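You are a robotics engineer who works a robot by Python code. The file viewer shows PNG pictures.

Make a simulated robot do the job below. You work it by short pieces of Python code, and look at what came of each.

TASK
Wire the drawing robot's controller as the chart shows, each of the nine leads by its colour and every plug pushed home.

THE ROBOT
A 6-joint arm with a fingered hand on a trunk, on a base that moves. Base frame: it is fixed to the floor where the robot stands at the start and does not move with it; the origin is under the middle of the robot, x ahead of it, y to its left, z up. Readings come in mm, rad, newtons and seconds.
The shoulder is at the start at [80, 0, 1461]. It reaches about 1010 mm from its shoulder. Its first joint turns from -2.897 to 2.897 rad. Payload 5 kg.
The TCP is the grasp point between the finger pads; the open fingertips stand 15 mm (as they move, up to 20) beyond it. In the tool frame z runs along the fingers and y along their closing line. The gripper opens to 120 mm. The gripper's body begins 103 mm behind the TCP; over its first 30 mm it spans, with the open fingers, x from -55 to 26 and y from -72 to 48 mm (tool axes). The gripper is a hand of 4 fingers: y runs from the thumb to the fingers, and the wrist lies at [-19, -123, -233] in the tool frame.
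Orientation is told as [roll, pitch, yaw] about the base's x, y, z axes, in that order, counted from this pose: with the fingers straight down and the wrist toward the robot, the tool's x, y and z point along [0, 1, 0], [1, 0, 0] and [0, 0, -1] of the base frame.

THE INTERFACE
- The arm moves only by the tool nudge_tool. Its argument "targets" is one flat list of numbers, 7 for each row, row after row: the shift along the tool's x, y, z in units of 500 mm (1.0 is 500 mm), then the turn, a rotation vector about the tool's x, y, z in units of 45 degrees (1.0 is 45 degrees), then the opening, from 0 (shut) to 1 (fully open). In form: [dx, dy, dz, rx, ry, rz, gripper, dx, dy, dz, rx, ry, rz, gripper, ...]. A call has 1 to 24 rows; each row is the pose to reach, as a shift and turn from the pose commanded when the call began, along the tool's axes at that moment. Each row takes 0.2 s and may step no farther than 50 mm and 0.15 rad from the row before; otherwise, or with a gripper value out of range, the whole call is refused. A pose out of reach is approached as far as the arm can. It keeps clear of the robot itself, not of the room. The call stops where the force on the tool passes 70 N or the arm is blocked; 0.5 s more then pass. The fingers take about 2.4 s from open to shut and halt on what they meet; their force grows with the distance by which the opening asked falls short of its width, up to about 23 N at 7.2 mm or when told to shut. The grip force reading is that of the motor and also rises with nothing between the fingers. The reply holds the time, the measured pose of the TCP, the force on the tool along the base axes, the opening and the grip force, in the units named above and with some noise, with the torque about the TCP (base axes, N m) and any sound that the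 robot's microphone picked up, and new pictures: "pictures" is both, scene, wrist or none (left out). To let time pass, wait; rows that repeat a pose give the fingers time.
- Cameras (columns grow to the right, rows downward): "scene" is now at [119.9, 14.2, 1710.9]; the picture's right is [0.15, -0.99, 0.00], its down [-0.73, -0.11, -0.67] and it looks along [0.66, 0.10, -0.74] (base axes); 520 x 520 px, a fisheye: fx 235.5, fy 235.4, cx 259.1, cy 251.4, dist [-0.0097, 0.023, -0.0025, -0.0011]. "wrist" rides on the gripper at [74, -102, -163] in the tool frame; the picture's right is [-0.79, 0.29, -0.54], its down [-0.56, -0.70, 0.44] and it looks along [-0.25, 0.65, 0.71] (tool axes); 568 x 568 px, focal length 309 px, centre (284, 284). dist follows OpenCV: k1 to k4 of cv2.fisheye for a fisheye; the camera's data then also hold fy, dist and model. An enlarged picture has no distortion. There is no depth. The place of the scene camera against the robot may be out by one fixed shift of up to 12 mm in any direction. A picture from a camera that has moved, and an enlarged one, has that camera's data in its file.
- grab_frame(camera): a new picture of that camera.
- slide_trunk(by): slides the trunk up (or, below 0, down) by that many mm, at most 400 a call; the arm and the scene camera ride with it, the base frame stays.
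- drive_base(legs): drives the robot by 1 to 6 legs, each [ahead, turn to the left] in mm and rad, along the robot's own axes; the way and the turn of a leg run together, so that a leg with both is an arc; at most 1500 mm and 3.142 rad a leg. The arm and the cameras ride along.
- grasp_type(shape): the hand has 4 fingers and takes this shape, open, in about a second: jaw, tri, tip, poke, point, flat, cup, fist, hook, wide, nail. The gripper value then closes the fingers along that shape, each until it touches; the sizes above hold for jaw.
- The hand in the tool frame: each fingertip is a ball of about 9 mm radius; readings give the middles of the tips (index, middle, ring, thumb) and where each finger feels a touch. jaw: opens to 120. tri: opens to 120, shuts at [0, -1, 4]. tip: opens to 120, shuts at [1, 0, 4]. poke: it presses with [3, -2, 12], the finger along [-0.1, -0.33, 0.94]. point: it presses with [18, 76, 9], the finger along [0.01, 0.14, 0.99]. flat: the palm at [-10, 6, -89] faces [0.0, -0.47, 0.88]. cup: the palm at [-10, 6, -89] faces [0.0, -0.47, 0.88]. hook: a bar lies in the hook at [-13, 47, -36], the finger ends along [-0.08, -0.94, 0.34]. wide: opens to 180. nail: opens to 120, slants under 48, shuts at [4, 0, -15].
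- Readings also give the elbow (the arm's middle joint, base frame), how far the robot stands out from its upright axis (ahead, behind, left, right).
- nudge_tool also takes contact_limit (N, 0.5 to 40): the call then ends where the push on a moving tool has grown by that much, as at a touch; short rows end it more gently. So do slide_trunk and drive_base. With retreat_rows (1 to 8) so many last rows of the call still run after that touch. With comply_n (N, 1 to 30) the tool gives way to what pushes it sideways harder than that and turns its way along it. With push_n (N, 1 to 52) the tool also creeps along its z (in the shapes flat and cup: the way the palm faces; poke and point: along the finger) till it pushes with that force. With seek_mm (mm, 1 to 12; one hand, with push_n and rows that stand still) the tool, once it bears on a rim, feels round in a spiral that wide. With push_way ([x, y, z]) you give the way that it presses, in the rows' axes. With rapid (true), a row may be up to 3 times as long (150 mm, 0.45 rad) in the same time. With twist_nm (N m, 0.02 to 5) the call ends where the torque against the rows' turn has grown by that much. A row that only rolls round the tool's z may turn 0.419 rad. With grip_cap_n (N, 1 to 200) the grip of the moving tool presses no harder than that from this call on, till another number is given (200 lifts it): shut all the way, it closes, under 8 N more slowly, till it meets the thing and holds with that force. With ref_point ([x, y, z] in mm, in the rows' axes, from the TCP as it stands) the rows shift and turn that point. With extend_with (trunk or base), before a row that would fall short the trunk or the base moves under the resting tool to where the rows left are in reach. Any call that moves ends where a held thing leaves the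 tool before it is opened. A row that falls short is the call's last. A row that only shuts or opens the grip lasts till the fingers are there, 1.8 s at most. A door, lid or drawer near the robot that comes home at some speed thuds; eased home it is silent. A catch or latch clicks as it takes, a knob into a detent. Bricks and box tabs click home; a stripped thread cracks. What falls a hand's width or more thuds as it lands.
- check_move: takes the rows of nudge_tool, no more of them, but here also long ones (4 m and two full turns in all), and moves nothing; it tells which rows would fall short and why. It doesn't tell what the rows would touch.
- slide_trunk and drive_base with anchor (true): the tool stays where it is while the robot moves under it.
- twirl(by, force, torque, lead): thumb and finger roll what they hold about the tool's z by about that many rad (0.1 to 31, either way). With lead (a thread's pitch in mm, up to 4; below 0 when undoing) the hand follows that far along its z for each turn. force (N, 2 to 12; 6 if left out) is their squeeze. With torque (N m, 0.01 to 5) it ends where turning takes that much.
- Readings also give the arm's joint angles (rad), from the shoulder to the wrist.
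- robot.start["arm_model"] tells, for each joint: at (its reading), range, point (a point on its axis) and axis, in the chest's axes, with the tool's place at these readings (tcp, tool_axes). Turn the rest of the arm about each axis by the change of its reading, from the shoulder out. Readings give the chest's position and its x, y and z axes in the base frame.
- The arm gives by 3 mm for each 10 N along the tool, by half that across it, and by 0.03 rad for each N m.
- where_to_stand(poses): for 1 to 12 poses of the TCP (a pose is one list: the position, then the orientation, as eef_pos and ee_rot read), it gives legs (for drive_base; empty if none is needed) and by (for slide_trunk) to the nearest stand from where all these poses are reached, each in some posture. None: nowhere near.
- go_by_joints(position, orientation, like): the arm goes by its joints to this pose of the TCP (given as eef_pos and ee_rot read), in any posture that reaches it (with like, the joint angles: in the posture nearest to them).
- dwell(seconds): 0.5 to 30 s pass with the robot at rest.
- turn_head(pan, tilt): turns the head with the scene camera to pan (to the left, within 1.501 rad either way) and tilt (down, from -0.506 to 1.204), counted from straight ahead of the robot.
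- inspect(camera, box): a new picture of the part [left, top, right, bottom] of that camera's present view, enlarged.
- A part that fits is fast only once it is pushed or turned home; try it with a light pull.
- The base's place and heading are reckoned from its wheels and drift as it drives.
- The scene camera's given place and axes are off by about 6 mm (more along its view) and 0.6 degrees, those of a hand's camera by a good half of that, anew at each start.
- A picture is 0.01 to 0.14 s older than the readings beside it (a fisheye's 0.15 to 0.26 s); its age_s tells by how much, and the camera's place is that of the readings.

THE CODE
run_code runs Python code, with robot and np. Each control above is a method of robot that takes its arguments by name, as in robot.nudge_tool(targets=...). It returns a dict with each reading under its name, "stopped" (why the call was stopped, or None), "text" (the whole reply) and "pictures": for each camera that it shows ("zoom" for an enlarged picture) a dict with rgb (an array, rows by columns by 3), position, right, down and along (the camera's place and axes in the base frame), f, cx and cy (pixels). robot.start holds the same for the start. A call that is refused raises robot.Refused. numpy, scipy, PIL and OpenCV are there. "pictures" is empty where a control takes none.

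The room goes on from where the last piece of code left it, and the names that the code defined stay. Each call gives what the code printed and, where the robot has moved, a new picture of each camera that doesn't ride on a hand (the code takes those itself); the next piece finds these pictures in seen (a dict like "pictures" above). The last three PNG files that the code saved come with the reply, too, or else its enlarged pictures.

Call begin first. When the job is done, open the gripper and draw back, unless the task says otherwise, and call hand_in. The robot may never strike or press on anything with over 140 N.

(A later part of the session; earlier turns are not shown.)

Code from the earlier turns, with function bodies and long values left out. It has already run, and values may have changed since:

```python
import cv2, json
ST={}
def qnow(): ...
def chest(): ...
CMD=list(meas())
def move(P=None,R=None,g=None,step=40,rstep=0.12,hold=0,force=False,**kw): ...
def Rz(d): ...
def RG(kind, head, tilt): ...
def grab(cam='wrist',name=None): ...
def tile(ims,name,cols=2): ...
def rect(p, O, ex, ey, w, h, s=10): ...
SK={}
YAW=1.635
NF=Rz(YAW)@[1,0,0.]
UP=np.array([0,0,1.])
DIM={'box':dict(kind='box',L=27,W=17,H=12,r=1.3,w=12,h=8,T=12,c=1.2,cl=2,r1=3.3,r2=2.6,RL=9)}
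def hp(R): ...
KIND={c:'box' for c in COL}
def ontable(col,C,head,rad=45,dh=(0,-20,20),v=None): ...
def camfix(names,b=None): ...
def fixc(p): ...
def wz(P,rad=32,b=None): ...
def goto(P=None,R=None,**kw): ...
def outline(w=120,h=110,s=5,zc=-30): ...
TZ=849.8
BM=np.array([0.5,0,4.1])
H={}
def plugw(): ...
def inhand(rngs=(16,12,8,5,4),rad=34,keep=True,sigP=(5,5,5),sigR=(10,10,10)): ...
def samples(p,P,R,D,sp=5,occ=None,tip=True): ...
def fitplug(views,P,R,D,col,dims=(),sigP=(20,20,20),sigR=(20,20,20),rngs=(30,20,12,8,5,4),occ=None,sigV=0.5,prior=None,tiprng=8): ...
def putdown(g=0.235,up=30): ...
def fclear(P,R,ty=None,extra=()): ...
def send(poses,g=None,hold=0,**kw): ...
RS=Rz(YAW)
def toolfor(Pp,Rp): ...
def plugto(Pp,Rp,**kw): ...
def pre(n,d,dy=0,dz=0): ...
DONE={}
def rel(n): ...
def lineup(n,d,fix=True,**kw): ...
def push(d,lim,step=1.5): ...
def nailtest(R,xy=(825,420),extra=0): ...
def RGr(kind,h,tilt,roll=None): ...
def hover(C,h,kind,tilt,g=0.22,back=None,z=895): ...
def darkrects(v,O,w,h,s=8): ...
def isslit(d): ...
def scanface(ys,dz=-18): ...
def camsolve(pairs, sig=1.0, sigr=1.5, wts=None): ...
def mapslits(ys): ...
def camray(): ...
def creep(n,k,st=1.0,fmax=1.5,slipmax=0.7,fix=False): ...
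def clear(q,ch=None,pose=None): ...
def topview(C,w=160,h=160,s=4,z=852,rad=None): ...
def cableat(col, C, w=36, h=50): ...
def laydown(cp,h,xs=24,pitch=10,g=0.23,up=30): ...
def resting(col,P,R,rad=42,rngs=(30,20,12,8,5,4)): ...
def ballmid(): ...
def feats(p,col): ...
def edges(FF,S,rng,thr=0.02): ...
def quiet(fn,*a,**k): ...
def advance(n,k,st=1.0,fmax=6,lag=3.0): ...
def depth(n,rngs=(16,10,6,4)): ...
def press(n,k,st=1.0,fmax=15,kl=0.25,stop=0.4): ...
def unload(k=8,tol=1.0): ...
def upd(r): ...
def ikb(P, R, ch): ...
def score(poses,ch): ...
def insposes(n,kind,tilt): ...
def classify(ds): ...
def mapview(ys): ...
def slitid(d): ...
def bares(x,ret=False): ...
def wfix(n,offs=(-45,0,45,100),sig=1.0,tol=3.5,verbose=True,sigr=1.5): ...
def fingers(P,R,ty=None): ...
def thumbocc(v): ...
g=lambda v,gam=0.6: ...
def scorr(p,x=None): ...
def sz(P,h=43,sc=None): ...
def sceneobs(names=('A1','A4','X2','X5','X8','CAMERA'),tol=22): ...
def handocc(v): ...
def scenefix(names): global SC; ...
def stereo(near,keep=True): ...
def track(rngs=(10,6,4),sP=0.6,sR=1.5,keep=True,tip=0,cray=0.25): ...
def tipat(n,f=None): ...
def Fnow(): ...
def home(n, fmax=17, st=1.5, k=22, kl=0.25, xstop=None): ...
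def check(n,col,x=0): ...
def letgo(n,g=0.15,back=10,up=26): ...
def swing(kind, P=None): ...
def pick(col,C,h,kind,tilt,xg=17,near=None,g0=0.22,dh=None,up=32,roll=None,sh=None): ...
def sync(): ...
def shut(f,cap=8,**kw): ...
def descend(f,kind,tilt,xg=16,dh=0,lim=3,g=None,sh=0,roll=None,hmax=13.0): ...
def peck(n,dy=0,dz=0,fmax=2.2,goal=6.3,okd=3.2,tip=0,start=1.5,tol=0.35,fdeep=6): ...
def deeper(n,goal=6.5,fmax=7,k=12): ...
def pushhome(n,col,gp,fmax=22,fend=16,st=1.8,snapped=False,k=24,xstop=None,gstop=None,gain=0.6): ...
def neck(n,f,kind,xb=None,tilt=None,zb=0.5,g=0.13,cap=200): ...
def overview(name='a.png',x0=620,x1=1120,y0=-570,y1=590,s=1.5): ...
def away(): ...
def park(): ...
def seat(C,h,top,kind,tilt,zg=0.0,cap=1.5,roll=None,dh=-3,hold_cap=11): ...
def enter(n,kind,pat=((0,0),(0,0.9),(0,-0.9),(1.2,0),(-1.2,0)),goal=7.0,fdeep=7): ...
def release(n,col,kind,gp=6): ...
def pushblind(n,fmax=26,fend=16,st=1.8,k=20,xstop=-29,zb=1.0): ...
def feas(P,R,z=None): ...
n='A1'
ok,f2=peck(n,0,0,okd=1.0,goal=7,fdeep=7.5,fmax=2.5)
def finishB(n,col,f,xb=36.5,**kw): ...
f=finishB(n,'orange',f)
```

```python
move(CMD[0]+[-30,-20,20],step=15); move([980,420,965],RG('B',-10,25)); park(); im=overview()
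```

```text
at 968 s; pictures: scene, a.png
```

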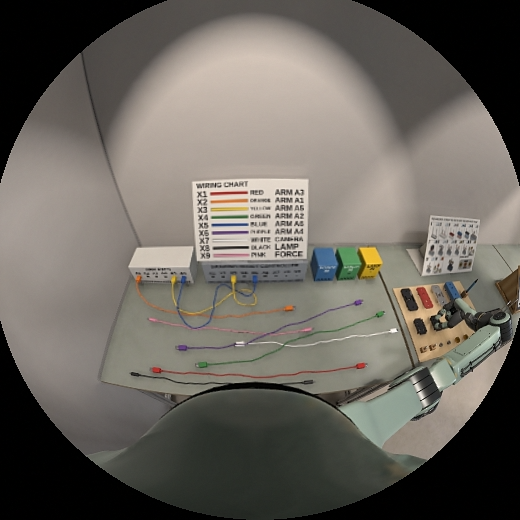

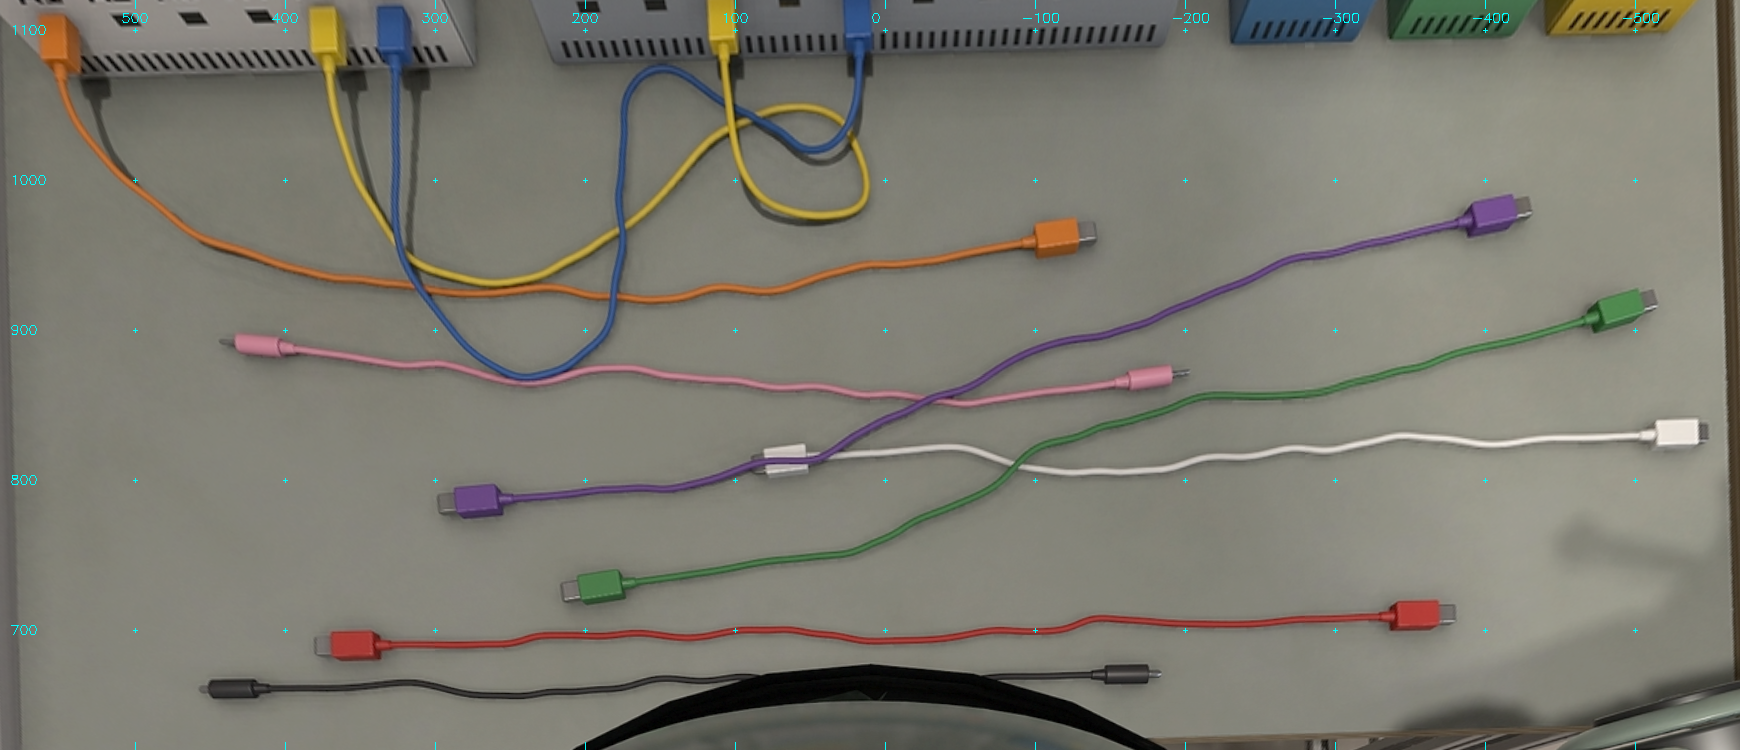

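```python
R=RGr('B',YAW-3,38,3); 
for d in(17+5,): print(fclear(SK['X2']-NF*d-R@BM,R,extra=[('X3',(SK['X3'],RS)),('X1',(SK['X1'],RS))]))
move([860,-300,980],RG('A',90,10)); hover((868,-176),-85,'B',30); fp=ontable('pink',(868,-176),-84)
ims=pick('orange',(959,-113),-85,'B',30,near=None,up=28); tile([fp['im']]+ims,'a.png',3)
```

```text
{'box': (np.float64(8.6), 'rm'), 'wall': 396, 'X3': (np.float64(1.8), 'td'), 'X1': (np.float64(-2.4), 'id')}
pink centre [ 866.79 -176.8   856.03] hpr [-81.7  -0.3   0. ] fit 84 96 0.24 to face 221.3
orange centre [ 957.55 -113.98  857.01] hpr [-82.1   0.2  -0.2] fit 108 140 0.41 to face 128.8
STOPPED: stopped in row 6: the force on the tool changed by as much a
ball height 13.6 touch [None, None, None, [4.4, -26.5, 15.0]] F [0.3, -0.6, 0.1]
gap 12.3 gf 3.1 tips [2.1, 14.5, 5.3] [0.1, -17.0, 4.3] touch [[2.6, 11.2, 8.5], None, None, [0.8, -8.4, 3.7]]
lifted 12.3 [[2.8, 8.4, 5.2], None, None, [0.3, -8.4, 4.3]]
in hand: hpr [-81.6   0.3  -2.9] ball in plug [-16.31  -0.51   5.76] change [-0.19  0.85  0.62 -2.73 -0.07  0.47] fit 69 71 0.24
at 981 s; pictures: scene, a.png
```

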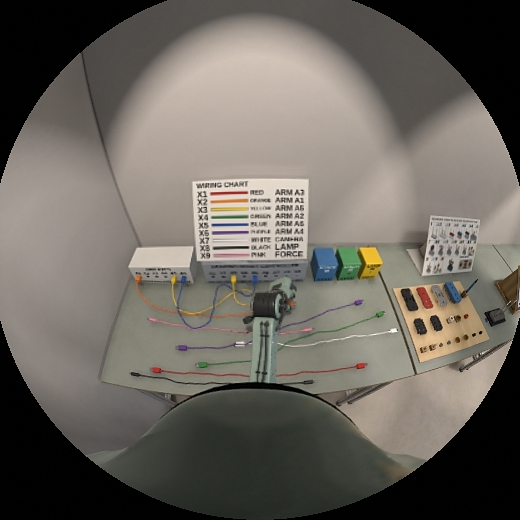

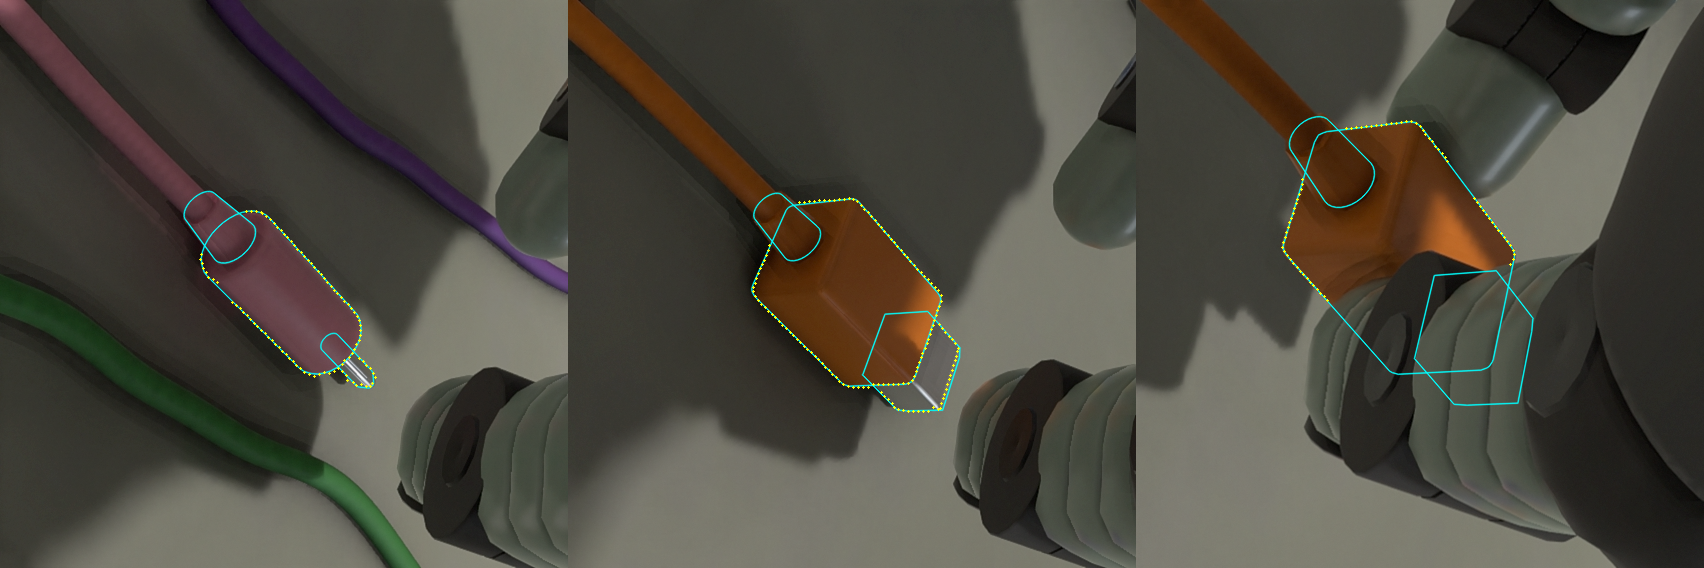

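```python
R=Rz(-85); plugto(np.array([868,-20,TZ+48])+R[:,0]*17,R,step=15,rstep=0.08,hold=2); sync()
v=wz(np.array([855,-33,TZ+7.]),60); O=np.array([855,-33,TZ+7.])
im=rect(v,O,[0,-1,0],[-1,0,0],100,100,6); im=(255*(im/255.)**0.7).astype(np.uint8); cv2.drawMarker(im,(300,300),(0,255,255),cv2.MARKER_CROSS,20,1)
s=sz(O,40,grab('scene'))
tile([cv2.resize(im,(568,568)),v['rgb']],'a.png',2)
```

```text
at 983 s; pictures: scene, a.png
```

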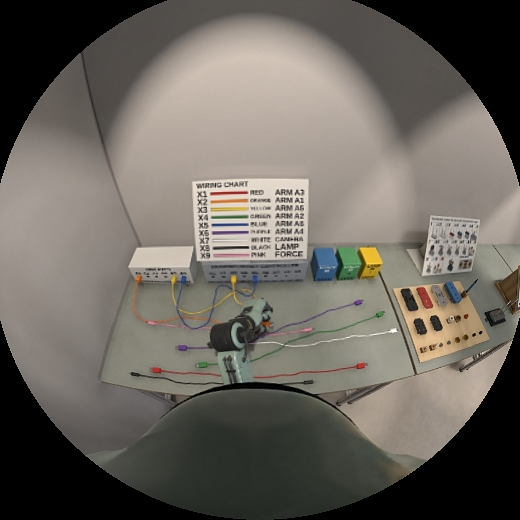

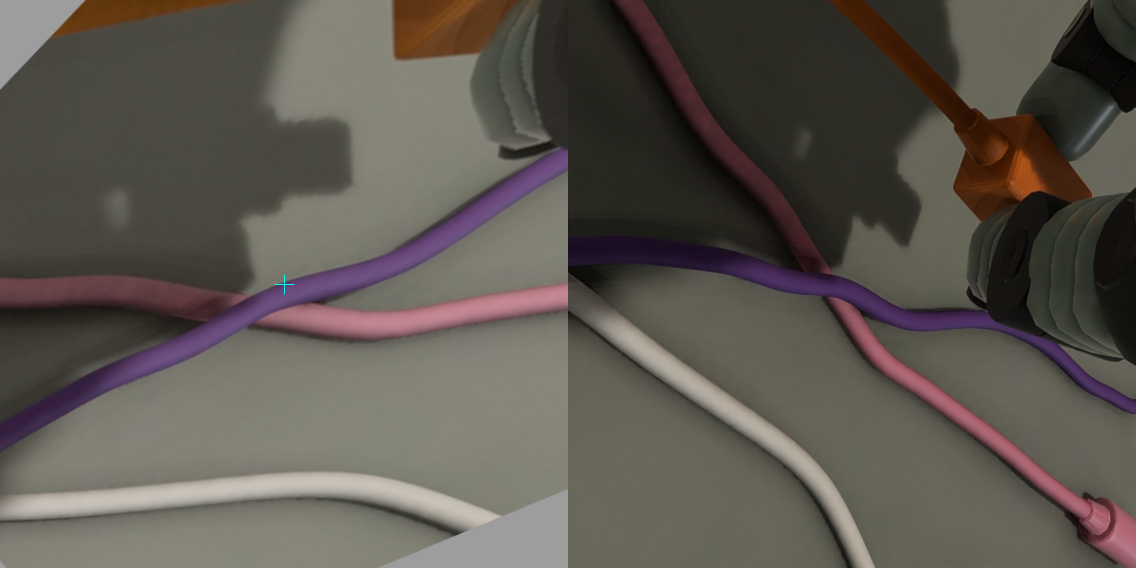

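```python
def seat2(C,h,top,kind,tilt,zg=0.0,cap=1.5,roll=None,dh=-3,hold_cap=11,minball=13.8,xg=None):
    D=DIM[KIND[H['col']]]; Rp=Rz(h); xg0=-(H['R'].T@(BM-H['P']))[0]; xg=xg0 if xg is None else xg
    Pp=np.array([C[0],C[1],top+D['H']/2])+Rp[:,0]*xg
    plugto(Pp+UP*16,Rp,step=15,rstep=0.08); plugto(Pp+UP*3.5,Rp,step=5)
    r=move(CMD[0]-UP*7,contact_limit=1.5,step=1); f=inhand(rngs=(10,6,4),sigR=(4,4,4),sigP=(1.5,1.5,1.5)); a=f['im']
    P,R=plugw(); G=P-R[:,0]*xg; print('rest',round(G[2]-Pp[2],1),r['contact_force'])
    Pp=G+Rp[:,0]*xg
    roll=(-3 if kind=='A' else 3) if roll is None else roll
    zg=max(zg,TZ+minball-G[2])
    Rt=RGr(kind,h+dh,tilt,roll); Tt=Pp+Rp@[-xg,0,zg]-Rt@ballmid()
    r=move(hold=4,grip_cap_n=cap)
    r=move(Tt,Rt,step=1.0,rstep=0.04,contact_limit=9,hold=2); print('slid',round(zg,1),r['finger_gap'],r['gripper_force'],r['contact_force'])
    H.update(P=CMD[1].T@(Pp-CMD[0]),R=CMD[1].T@Rp); b=wz(Pp-Rp[:,0]*8,34)
    r=move(hold=8,grip_cap_n=hold_cap); print('tight',r['finger_gap'],r['gripper_force'],r['contact_force'])
    move(CMD[0]+UP*25,step=6,hold=2); f=inhand(rngs=(24,16,12,8,5,4),sigR=(4,4,4),sigP=(3,2,2)); print(ST['finger_gap'],ST['gripper_force'],f['sd'])
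    return [a,b['rgb'],f['im']]
ims=seat2((853.3,-32),-80,TZ+9.5,'B',38); tile(ims,'a.png',3)
```

```text
in hand: hpr [-79.1   1.6   1. ] ball in plug [-15.68   0.68   3.06] change [-0.54 -1.11  2.74  0.99 -1.56  0.88] fit 62 77 0.35
rest -0.8 [0.6, 1.3, 2.0]
slid 0.0 10.3 1.9 [-0.4, 0.5, 0.3]
tight 9.6 4.5 [0.0, -0.8, 0.8]
in hand: hpr [-81.9   9.9  -1.3] ball in plug [-16.65  -0.22   4.01] change [ 1.34  0.84 -3.33 -1.45 -9.92 -2.01] fit 55 56 0.12
9.6 4.7 [0.35 0.27 0.22 0.44 0.53 0.61]
at 994 s; pictures: scene, a.png
```

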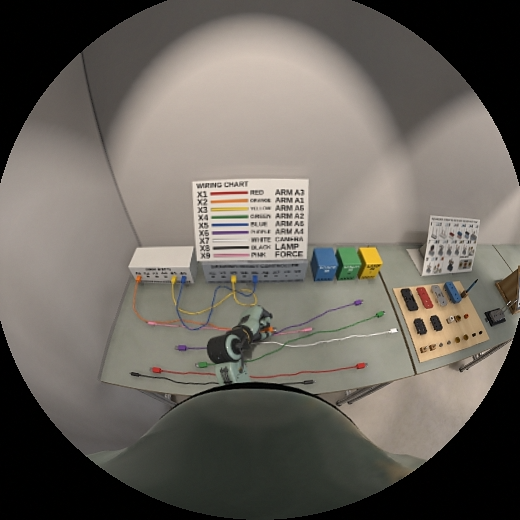

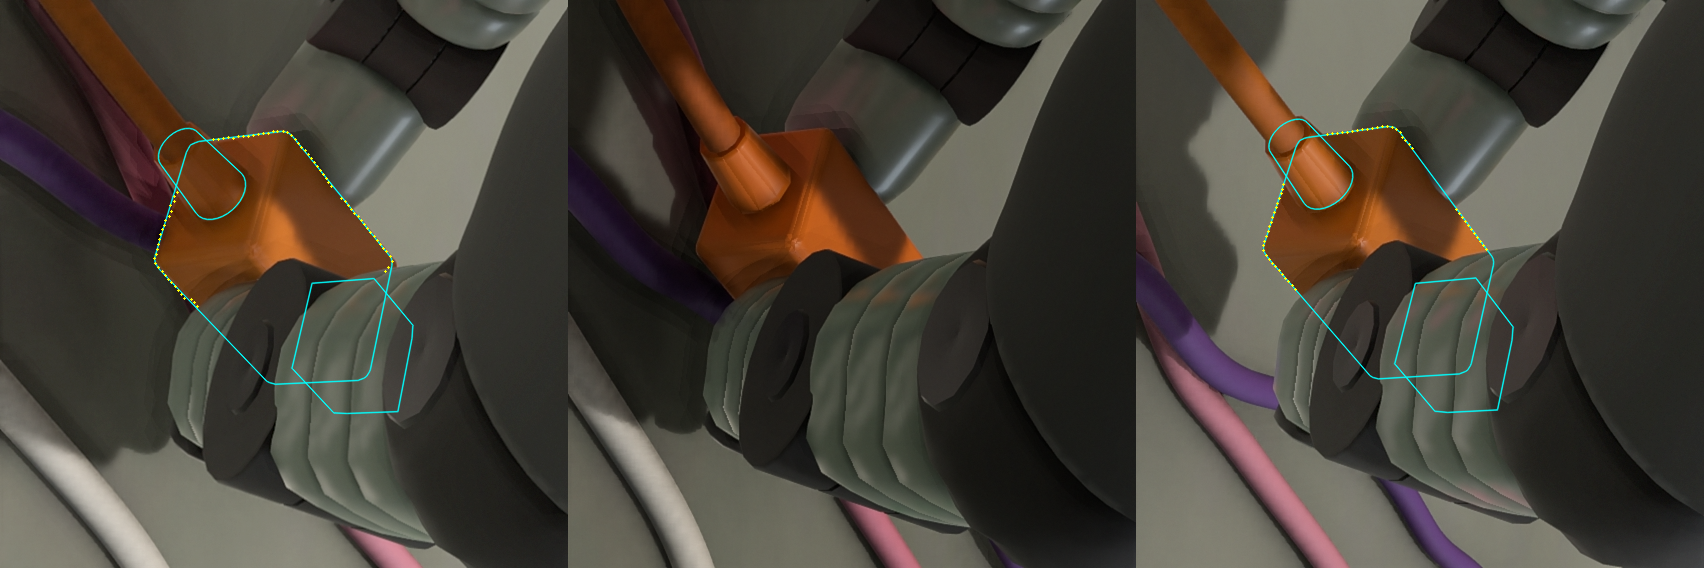

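```python
for C in((786,271),(729,190),(813,66)):
  for h in(-110,-85,-60):
    R=RGr('B',h,38,3); f_=feas(np.array([*C,TZ+21])-R@BM,R); print(C,h,f_)
```

```text
(786, 271) -110 ([-1.06, 0.33, 1.54, -0.99, -2.14, 0.74], -0.13, (20, 'table', 'tt'))
(786, 271) -85 ([-1.13, 0.15, 1.79, -0.99, -1.89, 0.47], 0.12, (20, 'table', 'tt'))
(786, 271) -60 ([-1.14, -0.04, 2.01, -0.88, -1.59, 0.2], 0.42, (20, 'table', 'tt'))
(729, 190) -110 ([-1.08, 0.09, 1.86, -1.04, -2.21, 0.67], -0.2, (20, 'table', 'tt'))
(729, 190) -85 ([-1.18, -0.08, 2.06, -1.01, -1.95, 0.47], 0.06, (20, 'table', 'tt'))
(729, 190) -60 ([-1.21, -0.29, 2.24, -0.9, -1.63, 0.26], 0.33, (20, 'table', 'tt'))
(813, 66) -110 ([-0.71, -0.02, 1.99, -1.0, -1.92, 0.45], 0.09, (20, 'table', 'tt'))
(813, 66) -85 ([-0.72, -0.22, 2.18, -0.88, -1.6, 0.22], 0.38, (20, 'table', 'tt'))
(813, 66) -60 ([-0.57, -0.41, 2.32, -0.6, -1.19, -0.15], 0.24, (20, 'table', 'tt'))
at 994 s; pictures: none, as the robot has not moved
```

```python
R=Rz(-70); plugto([830,80,TZ+50],R,step=15,rstep=0.08); plugto([812,225,TZ+50],R,step=15,rstep=0.08,hold=2); sync()
fp=ontable('purple',(786,271),95); f=inhand(); tile([fp['im'],f['im'],grab()['rgb']],'a.png',3)
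```

```text
purple centre [783.7  270.05 856.6 ] hpr [94.1  0.3  0.6] fit 158 160 0.29 to face 291.6
in hand: hpr [-70.3   2.5  -2.6] ball in plug [-16.58   0.11   3.66] change [ 0.07 -0.5   0.47 -2.68 -2.31 -0.05] fit 51 60 0.34
at 998 s; pictures: scene, a.png
```

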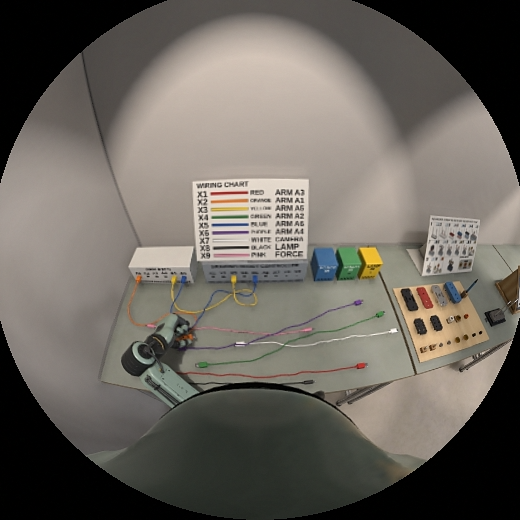

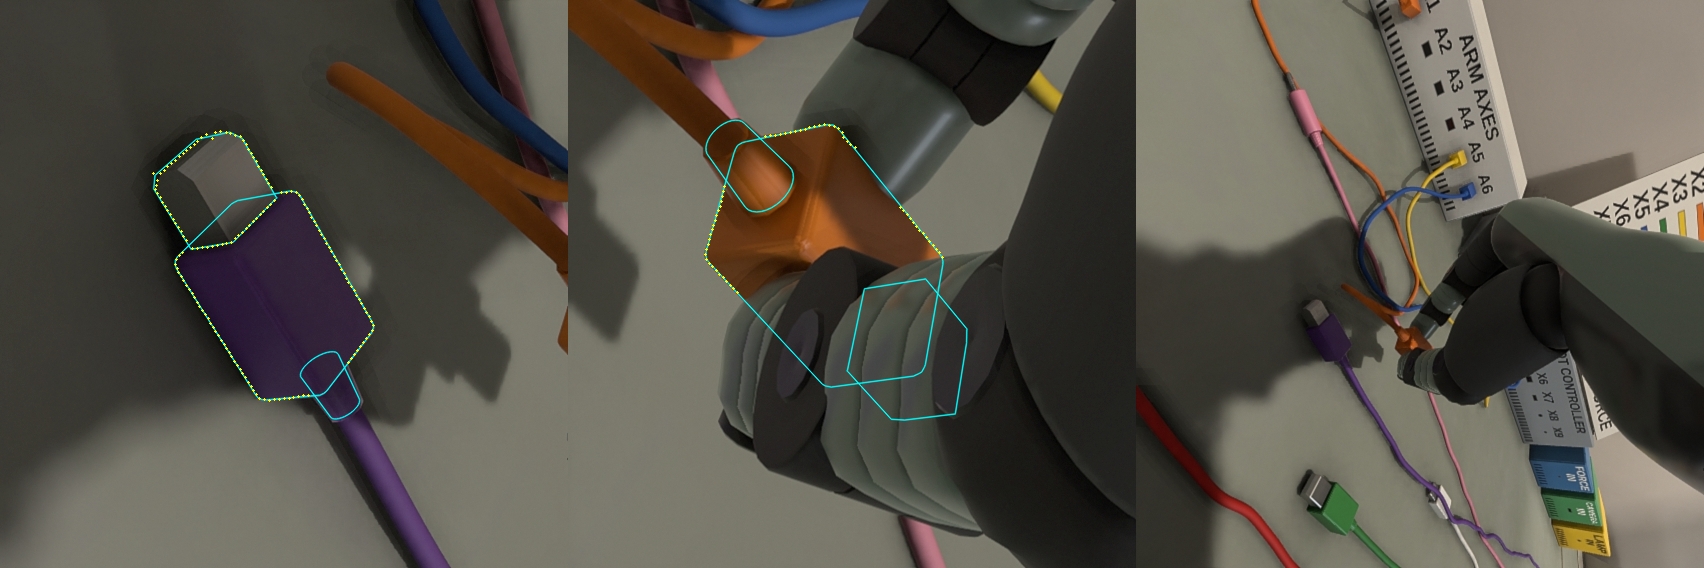

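```python
ims=seat((783.7,269),-72,TZ+14.15,'B',38); tile(ims[:1]+[ims[1]['rgb'],ims[2]],'a.png',3)
```

```text
STOPPED: stopped in row 5: the force on the tool changed by as much a
rest 0.6 [-0.7, -0.9, 1.0]
in hand: hpr [-72.4   1.1   1.2] ball in plug [-15.01   1.5    2.42] change [-1.52 -1.34  1.23  1.42 -1.44 -0.63] fit 58 66 0.24
slid 9.0 1.2 [0.1, 0.7, 1.0]
tight 8.7 5.1 [0.5, 0.2, 0.6]
in hand: hpr [-73.9   2.6  -4.3] ball in plug [-17.12   0.17  -0.4 ] change [ 0.84  0.23  0.68 -4.33 -2.49 -2.04] fit 54 63 0.39
8.6 4.6 [0.47 0.41 0.31 0.52 0.64 0.99]
at 1009 s; pictures: scene, a.png
```

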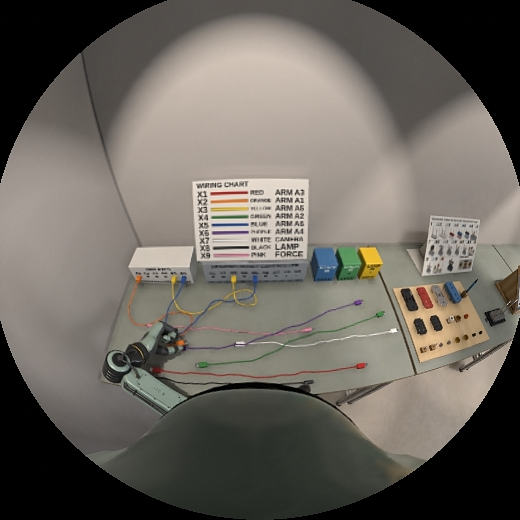

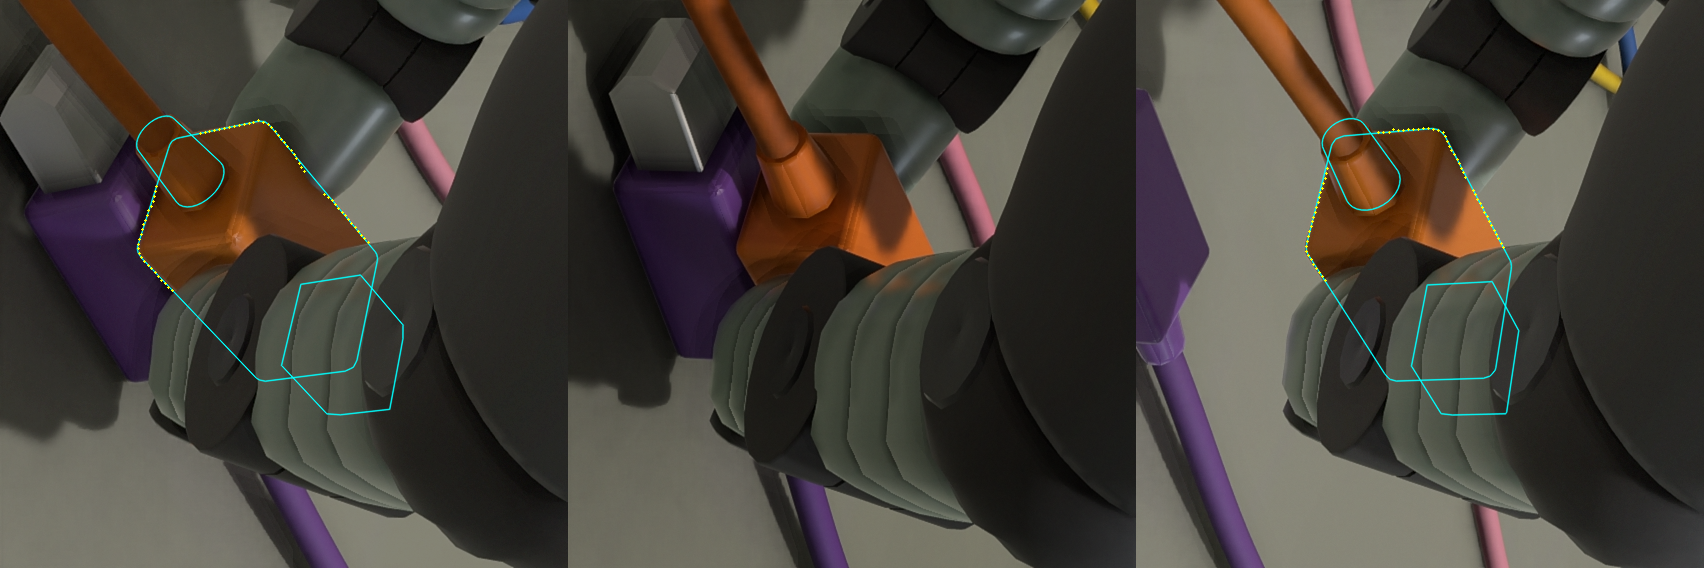

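```python
n='X2'
plugto([835,100,905],Rz(-75),step=15,rstep=0.08); plugto([900,70,915],Rz(-35),step=15,rstep=0.08); plugto([1000,135,915],Rz(0),step=15,rstep=0.08)
plugto(pre(n,25),RS,step=12,hold=3); sync(); wfix(n); f=inhand(sigP=(3,3,3),sigR=(6,6,6))
plugto(pre(n,12),RS,step=6,hold=3); sync(); wfix(n); f=inhand(rngs=(10,6,4,3),sigP=(3,3,3),sigR=(4,4,4)); print(fclear(*toolfor(pre(n,-7),RS),extra=[('X3',(SK['X3'],RS))]))
tile([f['im'],grab()['rgb']],'a.png',2)
```

```text
>> out of reach, approached as far as the arm can: row 5 (row 5: the arm would meet the robot's body; short by 7.0 mm and 0.07 rad)
Traceback (most recent call last):
  File "code125", line 2, in <module>
    plugto([835,100,905],Rz(-75),step=15,rstep=0.08); plugto([900,70,915],Rz(-35),step=15,rstep=0.08); plugto([1000,135,915],Rz(0),step=15,rstep=0.08)
                                                                                                       ~~~~~~^^^^^^^^^^^^^^^^^^^^^^^^^^^^^^^^^^^^^^^^^
  File "code39", line 5, in plugto
    def plugto(Pp,Rp,**kw): return move(*toolfor(np.array(Pp,float),Rp),**kw)
                                   ~~~~^^^^^^^^^^^^^^^^^^^^^^^^^^^^^^^^^^^^^^
  File "code7", line 73, in move
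    if c['margin']<0.02 or c['clear'][0]<0 or c['err']>2e-3 or c['jump']>0.8: raise Exception('path: %s'%c)
                                                                              ^^^^^^^^^^^^^^^^^^^^^^^^^^^^^
Exception: path: {'q': array([ 0.03,  0.11,  1.96,  0.76, -1.44, -1.6 ]), 'margin': 0.25, 'clear': (63, 'table', 'tt'), 'jump': np.float64(0.86), 'err': np.float64(0.0001)}
at 1013 s; pictures: scene
```

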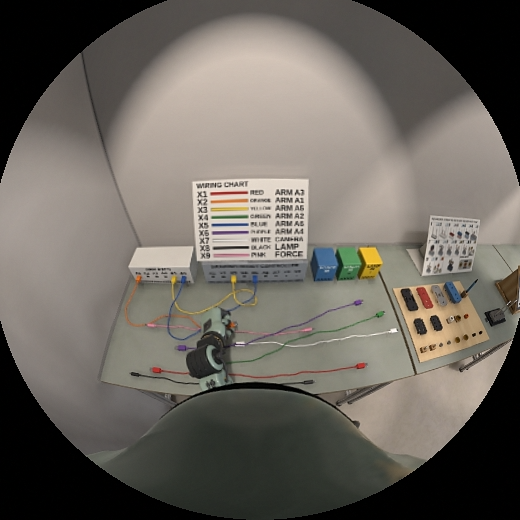

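```python
sync(); print(plugw()[0],hp(plugw()[1]),qnow(),chest()[0],ST['finger_gap'])
P,R=plugw(); plugto([950,90,920],Rz(-62),step=15,rstep=0.08); print(qnow()); plugto([1005,125,918],Rz(-25),step=15,rstep=0.08); print(qnow())
plugto(pre(n,25),RS,step=12,rstep=0.08,hold=3); sync(); wfix(n); f=inhand(sigP=(3,3,3),sigR=(6,6,6))
plugto(pre(n,12),RS,step=6,hold=3); sync(); wfix(n); f=inhand(rngs=(10,6,4,3),sigP=(3,3,3),sigR=(4,4,4)); print(fclear(*toolfor(pre(n,-7),RS),extra=[('X3',(SK['X3'],RS))]))
tile([f['im'],grab()['rgb']],'a.png',2)
```

```text
[864.28  84.71 909.85] [-57.2   0.5  -0.1] [-0.55 -0.29  2.34 -0.52 -1.22 -0.22] [ 379.5    0.  1374.5] 7.9
[-0.46 -0.05  2.16 -0.49 -1.28 -0.26]
[-0.14  0.02  2.08  0.34 -1.18 -1.12]
fix [-1.78 -0.09  0.09] [0.06 0.17 0.15] 9 [] res 0.07 0.16
in hand: hpr [ 4.9 -5.1  1.8] ball in plug [-15.77   0.66  -0.01] change [-1.32 -0.4  -0.57  1.35  5.23  2.84] fit 46 58 0.49
fix [-1.57 -0.57  0.41] [-0.58 -0.02  0.18] 10 [] res 0.1 0.18
in hand: hpr [-0.6  0.6 -0.2] ball in plug [-15.78   1.14  -0.24] change [-0.04 -0.55  0.26  0.04 -0.86 -2.27] fit 57 61 0.31
{'box': (np.float64(9.7), 'rm'), 'wall': 398, 'X3': (np.float64(1.0), 'td')}
at 1021 s; pictures: scene, a.png
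```

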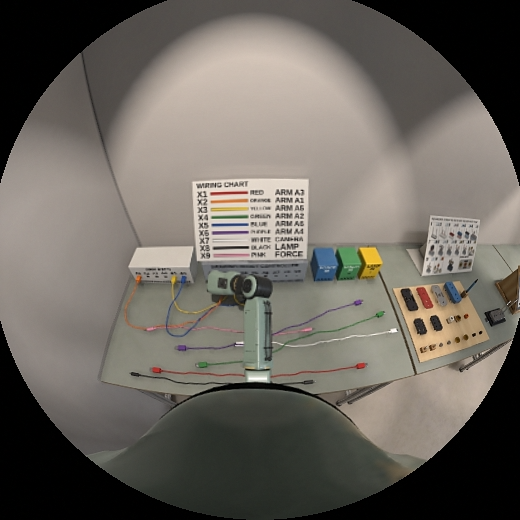

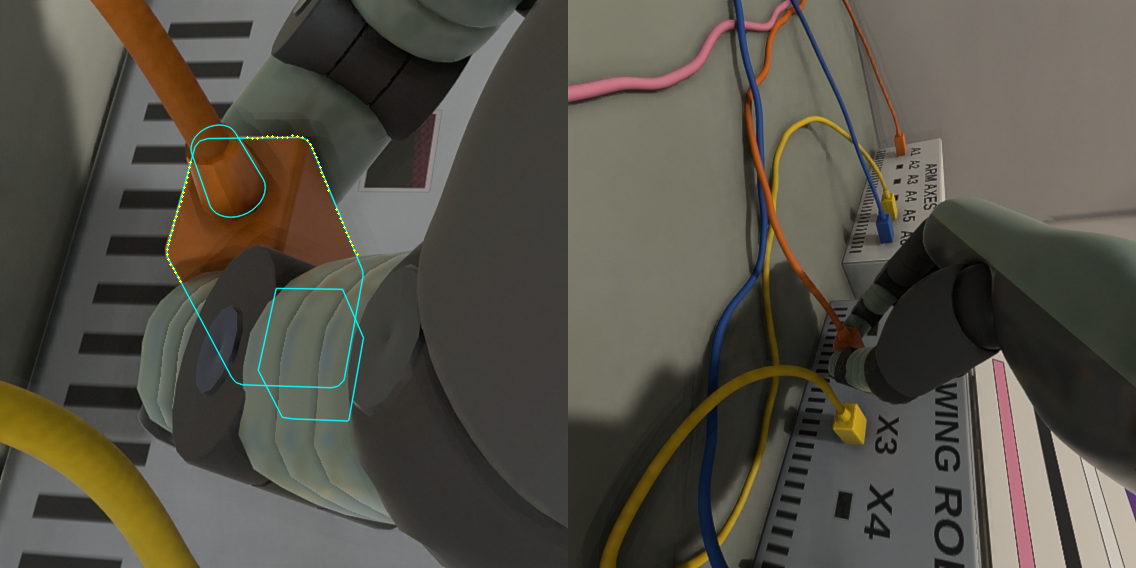

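```python
print(Fnow()); ok,f2=peck(n,0,0,okd=1.0,goal=7,fdeep=7.0,fmax=2.5); tile([f2['im'],grab()['rgb']],'a.png',2)
```

```text
[ 0.07  0.29 -0.53]
peck 0 0 start [-1.99 -0.06 -0.36] [-0.1  0.1 -0.5]
   cmd -1.3 tip [-1.64  0.4  -0.94] slip [-0.3  0.1 -0.1  0.5  1.   0.9] F [-0.76 -0.19 -0.35] 45
   cmd -0.7 tip [-1.07  0.36 -0.51] slip [-0.4  0.2 -0.  -0.7  0.3  1.3] F [-2.23 -0.46 -0.29] 46
   cmd -0.3 tip [-1.15  1.2  -1.1 ] slip [-0.8  0.1 -0.   0.4  1.9  3.2] F [-4.74 -0.54 -0.58] 44
at 1028 s; pictures: scene, a.png
```

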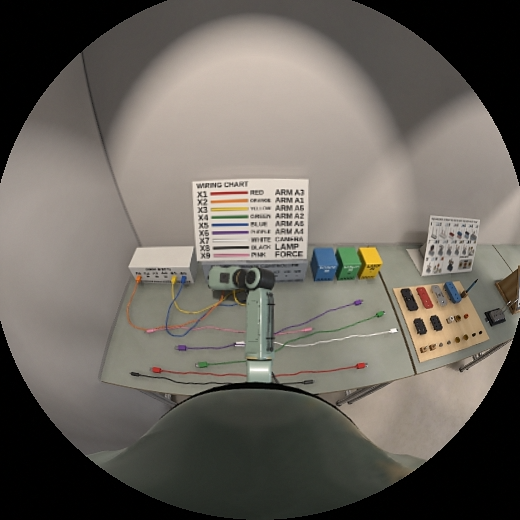

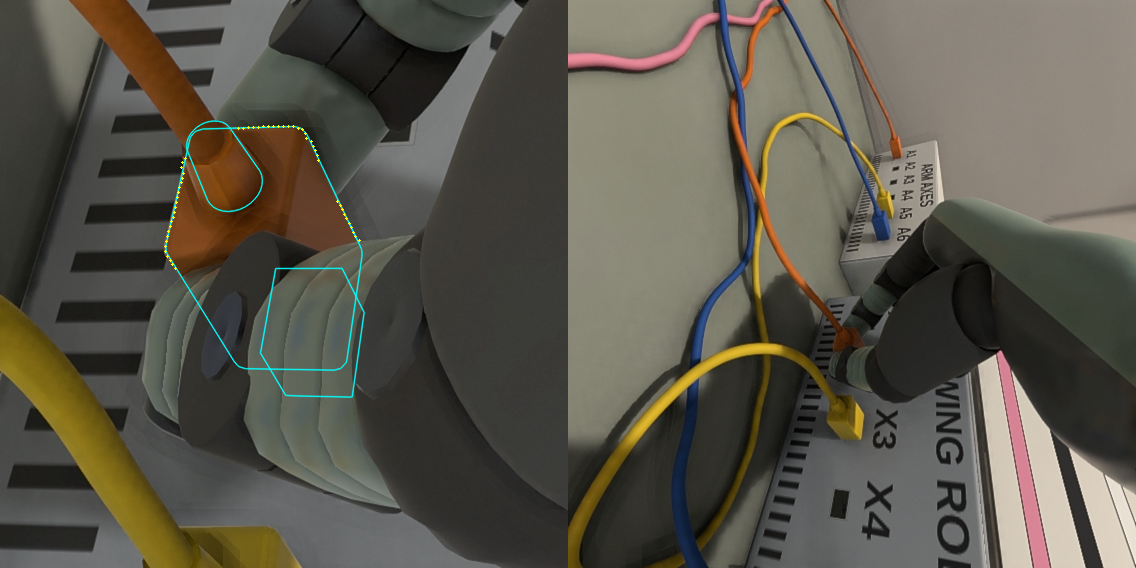

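```python
move(CMD[0]-NF*5,hold=2); cr=camray(); print(RS.T@cr)
def rayshift(dx):
    cr=camray(); s=dx/(cr@NF); H['P']=H['P']+CMD[1].T@(cr*s); print('shift',RS.T@(cr*s),'ball',H['R'].T@(BM-H['P']))
sync(); wfix(n); f=track(sP=1,sR=2); print(tipat(n),H['R'].T@(BM-H['P']),hp(RS.T@f['R']))
rayshift(1.8)
ok,f2=peck(n,0,0,okd=1.0,goal=7,fdeep=7.0,fmax=2.5); tile([f['im'],f2['im']],'a.png',2)
```

```text
[ 0.8   0.49 -0.33]
fix [-0.28 -0.16 -0.34] [-1.43  0.11 -0.29] 13 [] res 0.13 0.21
[-2.85  0.23 -0.51] [-16.     1.28  -0.41] [ 1.  -0.2 -0.9]
shift [ 1.8   1.13 -0.74] ball [-17.82   0.17   0.3 ]
peck 0 0 start [-0.66  0.07  0.25] [-0.1  0.4  0.1]
   cmd -0.6 tip [-0.62  0.04  0.06] slip [-0.  -0.   0.  -0.  -0.  -0.3] F [-0.31 -0.28  0.05] 43
   cmd 0.2 tip [-0.15  0.04  0.22] slip [-0.3  0.2 -0.3  0.9  1.  -0.4] F [ 0.01 -0.35 -0.3 ] 46
   cmd 1.5 tip [1.33 1.12 0.37] slip [-0.2  0.  -0.3  0.2  0.1 -0.2] F [-0.07 -0.06 -0.22] 37
   cmd 2.3 tip [2.23 0.18 0.2 ] slip [-0.   0.1 -0.5  0.6  0.1 -1.8] F [-0.13  0.1  -0.1 ] 40
   cmd 3.5 tip [ 2.86  1.65 -0.53] slip [-0.6  0.2 -0.8  2.5  0.9 -0.5] F [-1.3  -0.98 -0.25] 41
   cmd 3.9 tip [ 3.29  0.82 -0.06] slip [-0.6  0.3 -0.8  1.8  0.4 -0.4] F [-1.57 -0.16 -0.33] 38
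   cmd 4.1 tip [ 3.4   0.48 -0.26] slip [-0.7  0.4 -0.6  2.2  1.3 -0.5] F [-2.59 -0.3  -0.47] 41
   cmd 4.3 tip [ 3.78  0.37 -0.16] slip [-0.5  0.5 -0.4  1.4  0.9 -0.9] F [-5.26 -0.25 -0.58] 40
   cmd 5.2 tip [ 4.6   0.52 -0.21] slip [-0.6  0.5 -0.4  1.1  1.4 -0.5] F [-5.6  -0.21 -0.63] 39
   cmd 6.0 tip [ 4.78  1.69 -0.9 ] slip [-1.2  0.4 -0.5  2.2  3.   1.9] F [-7.05 -0.19 -0.6 ] 46
at 1041 s; pictures: scene, a.png
```

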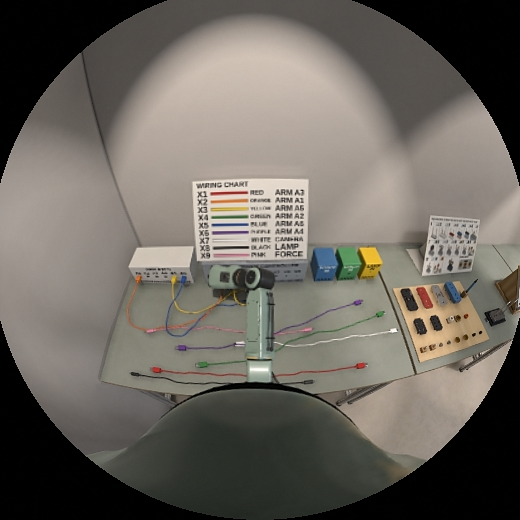

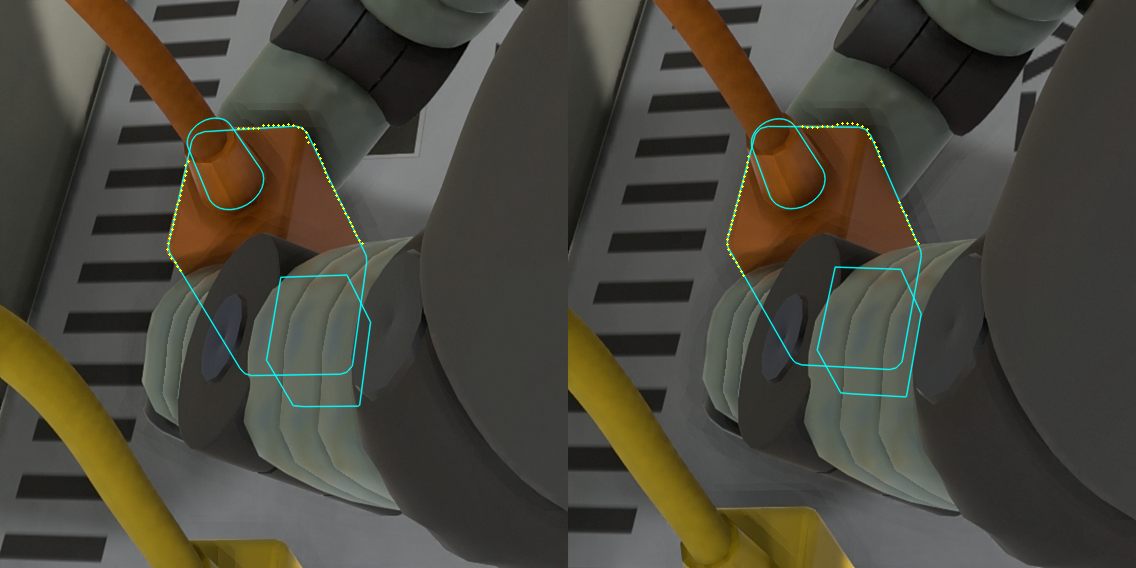

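```python
def release(n,col,kind,gp=6,g=0.18):
    unload(); sync(); move(g=g,hold=5,force=True); print('open',ST['fingertips'][0],ST['fingertips'][3],ST.get('touch'),Fnow())
    if kind=='B': move(CMD[0]+UP*14,step=5,force=True); move(CMD[0]+UP*16,hold=2,force=True)
    else: move(CMD[0]+UP*14-NF*6,step=5,force=True); move(CMD[0]+UP*10-NF*24,hold=2,force=True)
    sync(); DONE[n]=col; return check(n,col,gp)
f=deeper(n,goal=7,fmax=8,k=3); f=release(n,'orange','B',6); tile([f['im'],f['v']['rgb']],'a.png',2)
```

```text
tip [ 7.63  0.47 -0.15] [-0.8 -0.5  0.8] ball [-17.1  -0.6   0.7] F [-5.91 -0.6  -1.25] 43 [1, 0, 0, 1]
unloaded [-0.46, -0.09, 0.17]
open [1.0, 20.6, 4.9] [0.0, -20.4, 2.7] [None, None, None, [-4.4, -33.8, -5.4]] [-0.46  1.57  0.28]
CHECK X2 orange gap 6.2 [-0.07 -0.15] [ 0.7  0.6 -0.9] 100 126
at 1048 s; pictures: scene, a.png
```

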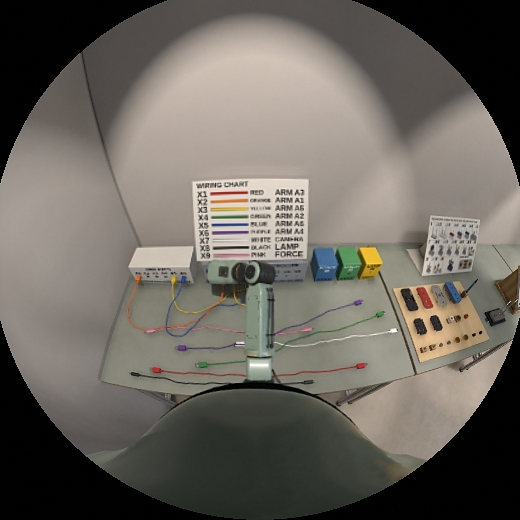

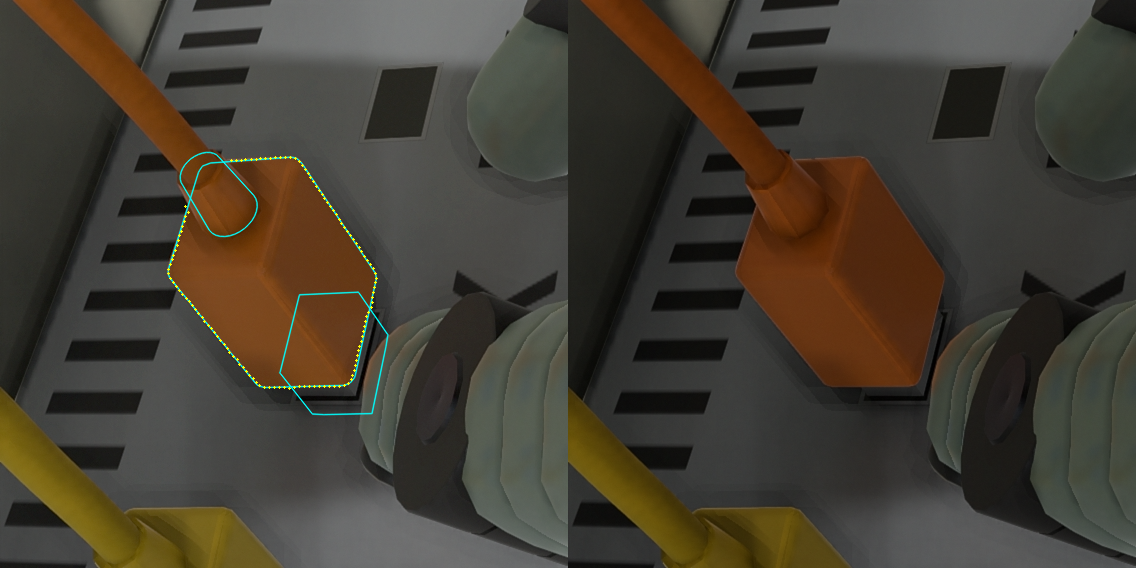

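```python
f=finishB(n,'orange',f); f3=check('X3','yellow'); tile([f['im'],f3['im']],'a.png',2)
```

```text
neck [3.4, 8.1, 6.4] [1.2, -12.0, 3.7] [[2.0, 1.2, 4.7], None, None, [-0.5, -5.4, 6.7]] [-0.49 -0.46 -0.01] 10.6
  tips [-43.5  -1.8   0.5] F [-0.49 -0.46 -0.01] [3.4 8.1 6.4] [  1.2 -12.    3.7]
  tips [-43.2  -1.3   0.6] F [-3.95 -0.61  0.16] [3.  6.4 5.5] [  0.8 -10.9   3.5]
  tips [-42.7  -0.7   0.4] F [-6.22 -0.99  0.16] [3.  6.4 5.5] [  0.8 -10.9   3.5]
  tips [-41.8  -0.8   0.3] F [-8.02 -1.04 -0.11] [3.  6.4 5.5] [  0.8 -10.9   3.5]
  tips [-41.2  -0.2   0.9] F [-10.23  -1.41   0.  ] [3.  6.4 5.5] [  0.8 -10.9   3.5]
  tips [-40.5  -0.2   0.5] F [-12.4   -1.12   0.5 ] [3.  6.4 5.5] [  0.8 -10.9   3.5]
  >> HEARD snap at 1058.9
  tips [-37.3   0.4   1.3] F [-9.55 -1.01  0.44] [3.  6.4 5.5] [  0.8 -10.9   3.5]
  tips [-36.5   0.1   1.2] F [-11.69  -1.44   0.53] [3.  6.4 5.5] [  0.8 -10.9   3.5]
  tips [-36.3  -0.1   0.9] F [-15.23  -1.49   1.09] [3.  6.4 5.5] [  2.6 -10.9   3.7]
  tips [-35.8   0.4   1.9] F [-17.77  -2.65   1.84] [3.  6.4 5.5] [  2.6 -10.9   3.7]
unloaded [1.1, -0.15, -0.31]
CHECK X2 orange gap -0.2 [-0.15  0.18] [ 0.2  0.8 -0.9] 65 76
snapped True
CHECK X3 yellow gap 0.5 [-0.47  0.81] [ 0.4  1.  -2.4] 110 135
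at 1074 s; pictures: scene, a.png
```

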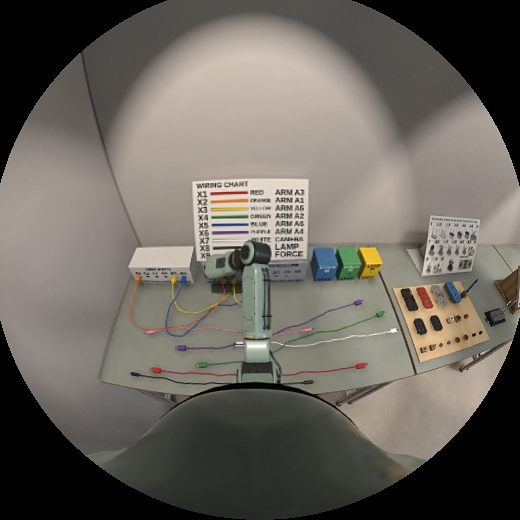

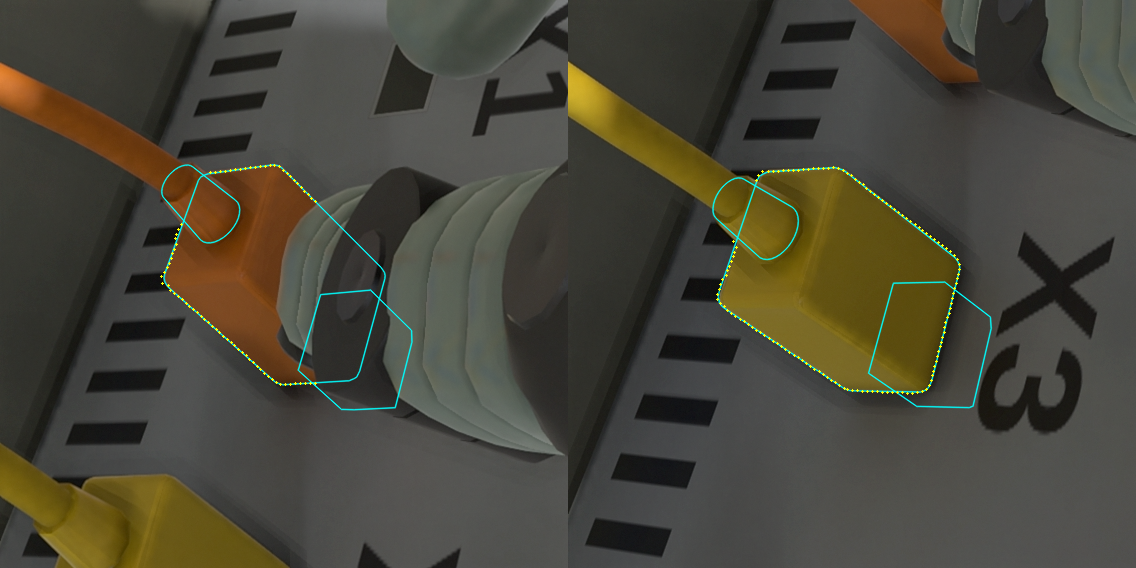

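```python
park(); im=overview()
```

```text
at 1083 s; pictures: scene, a.png
```

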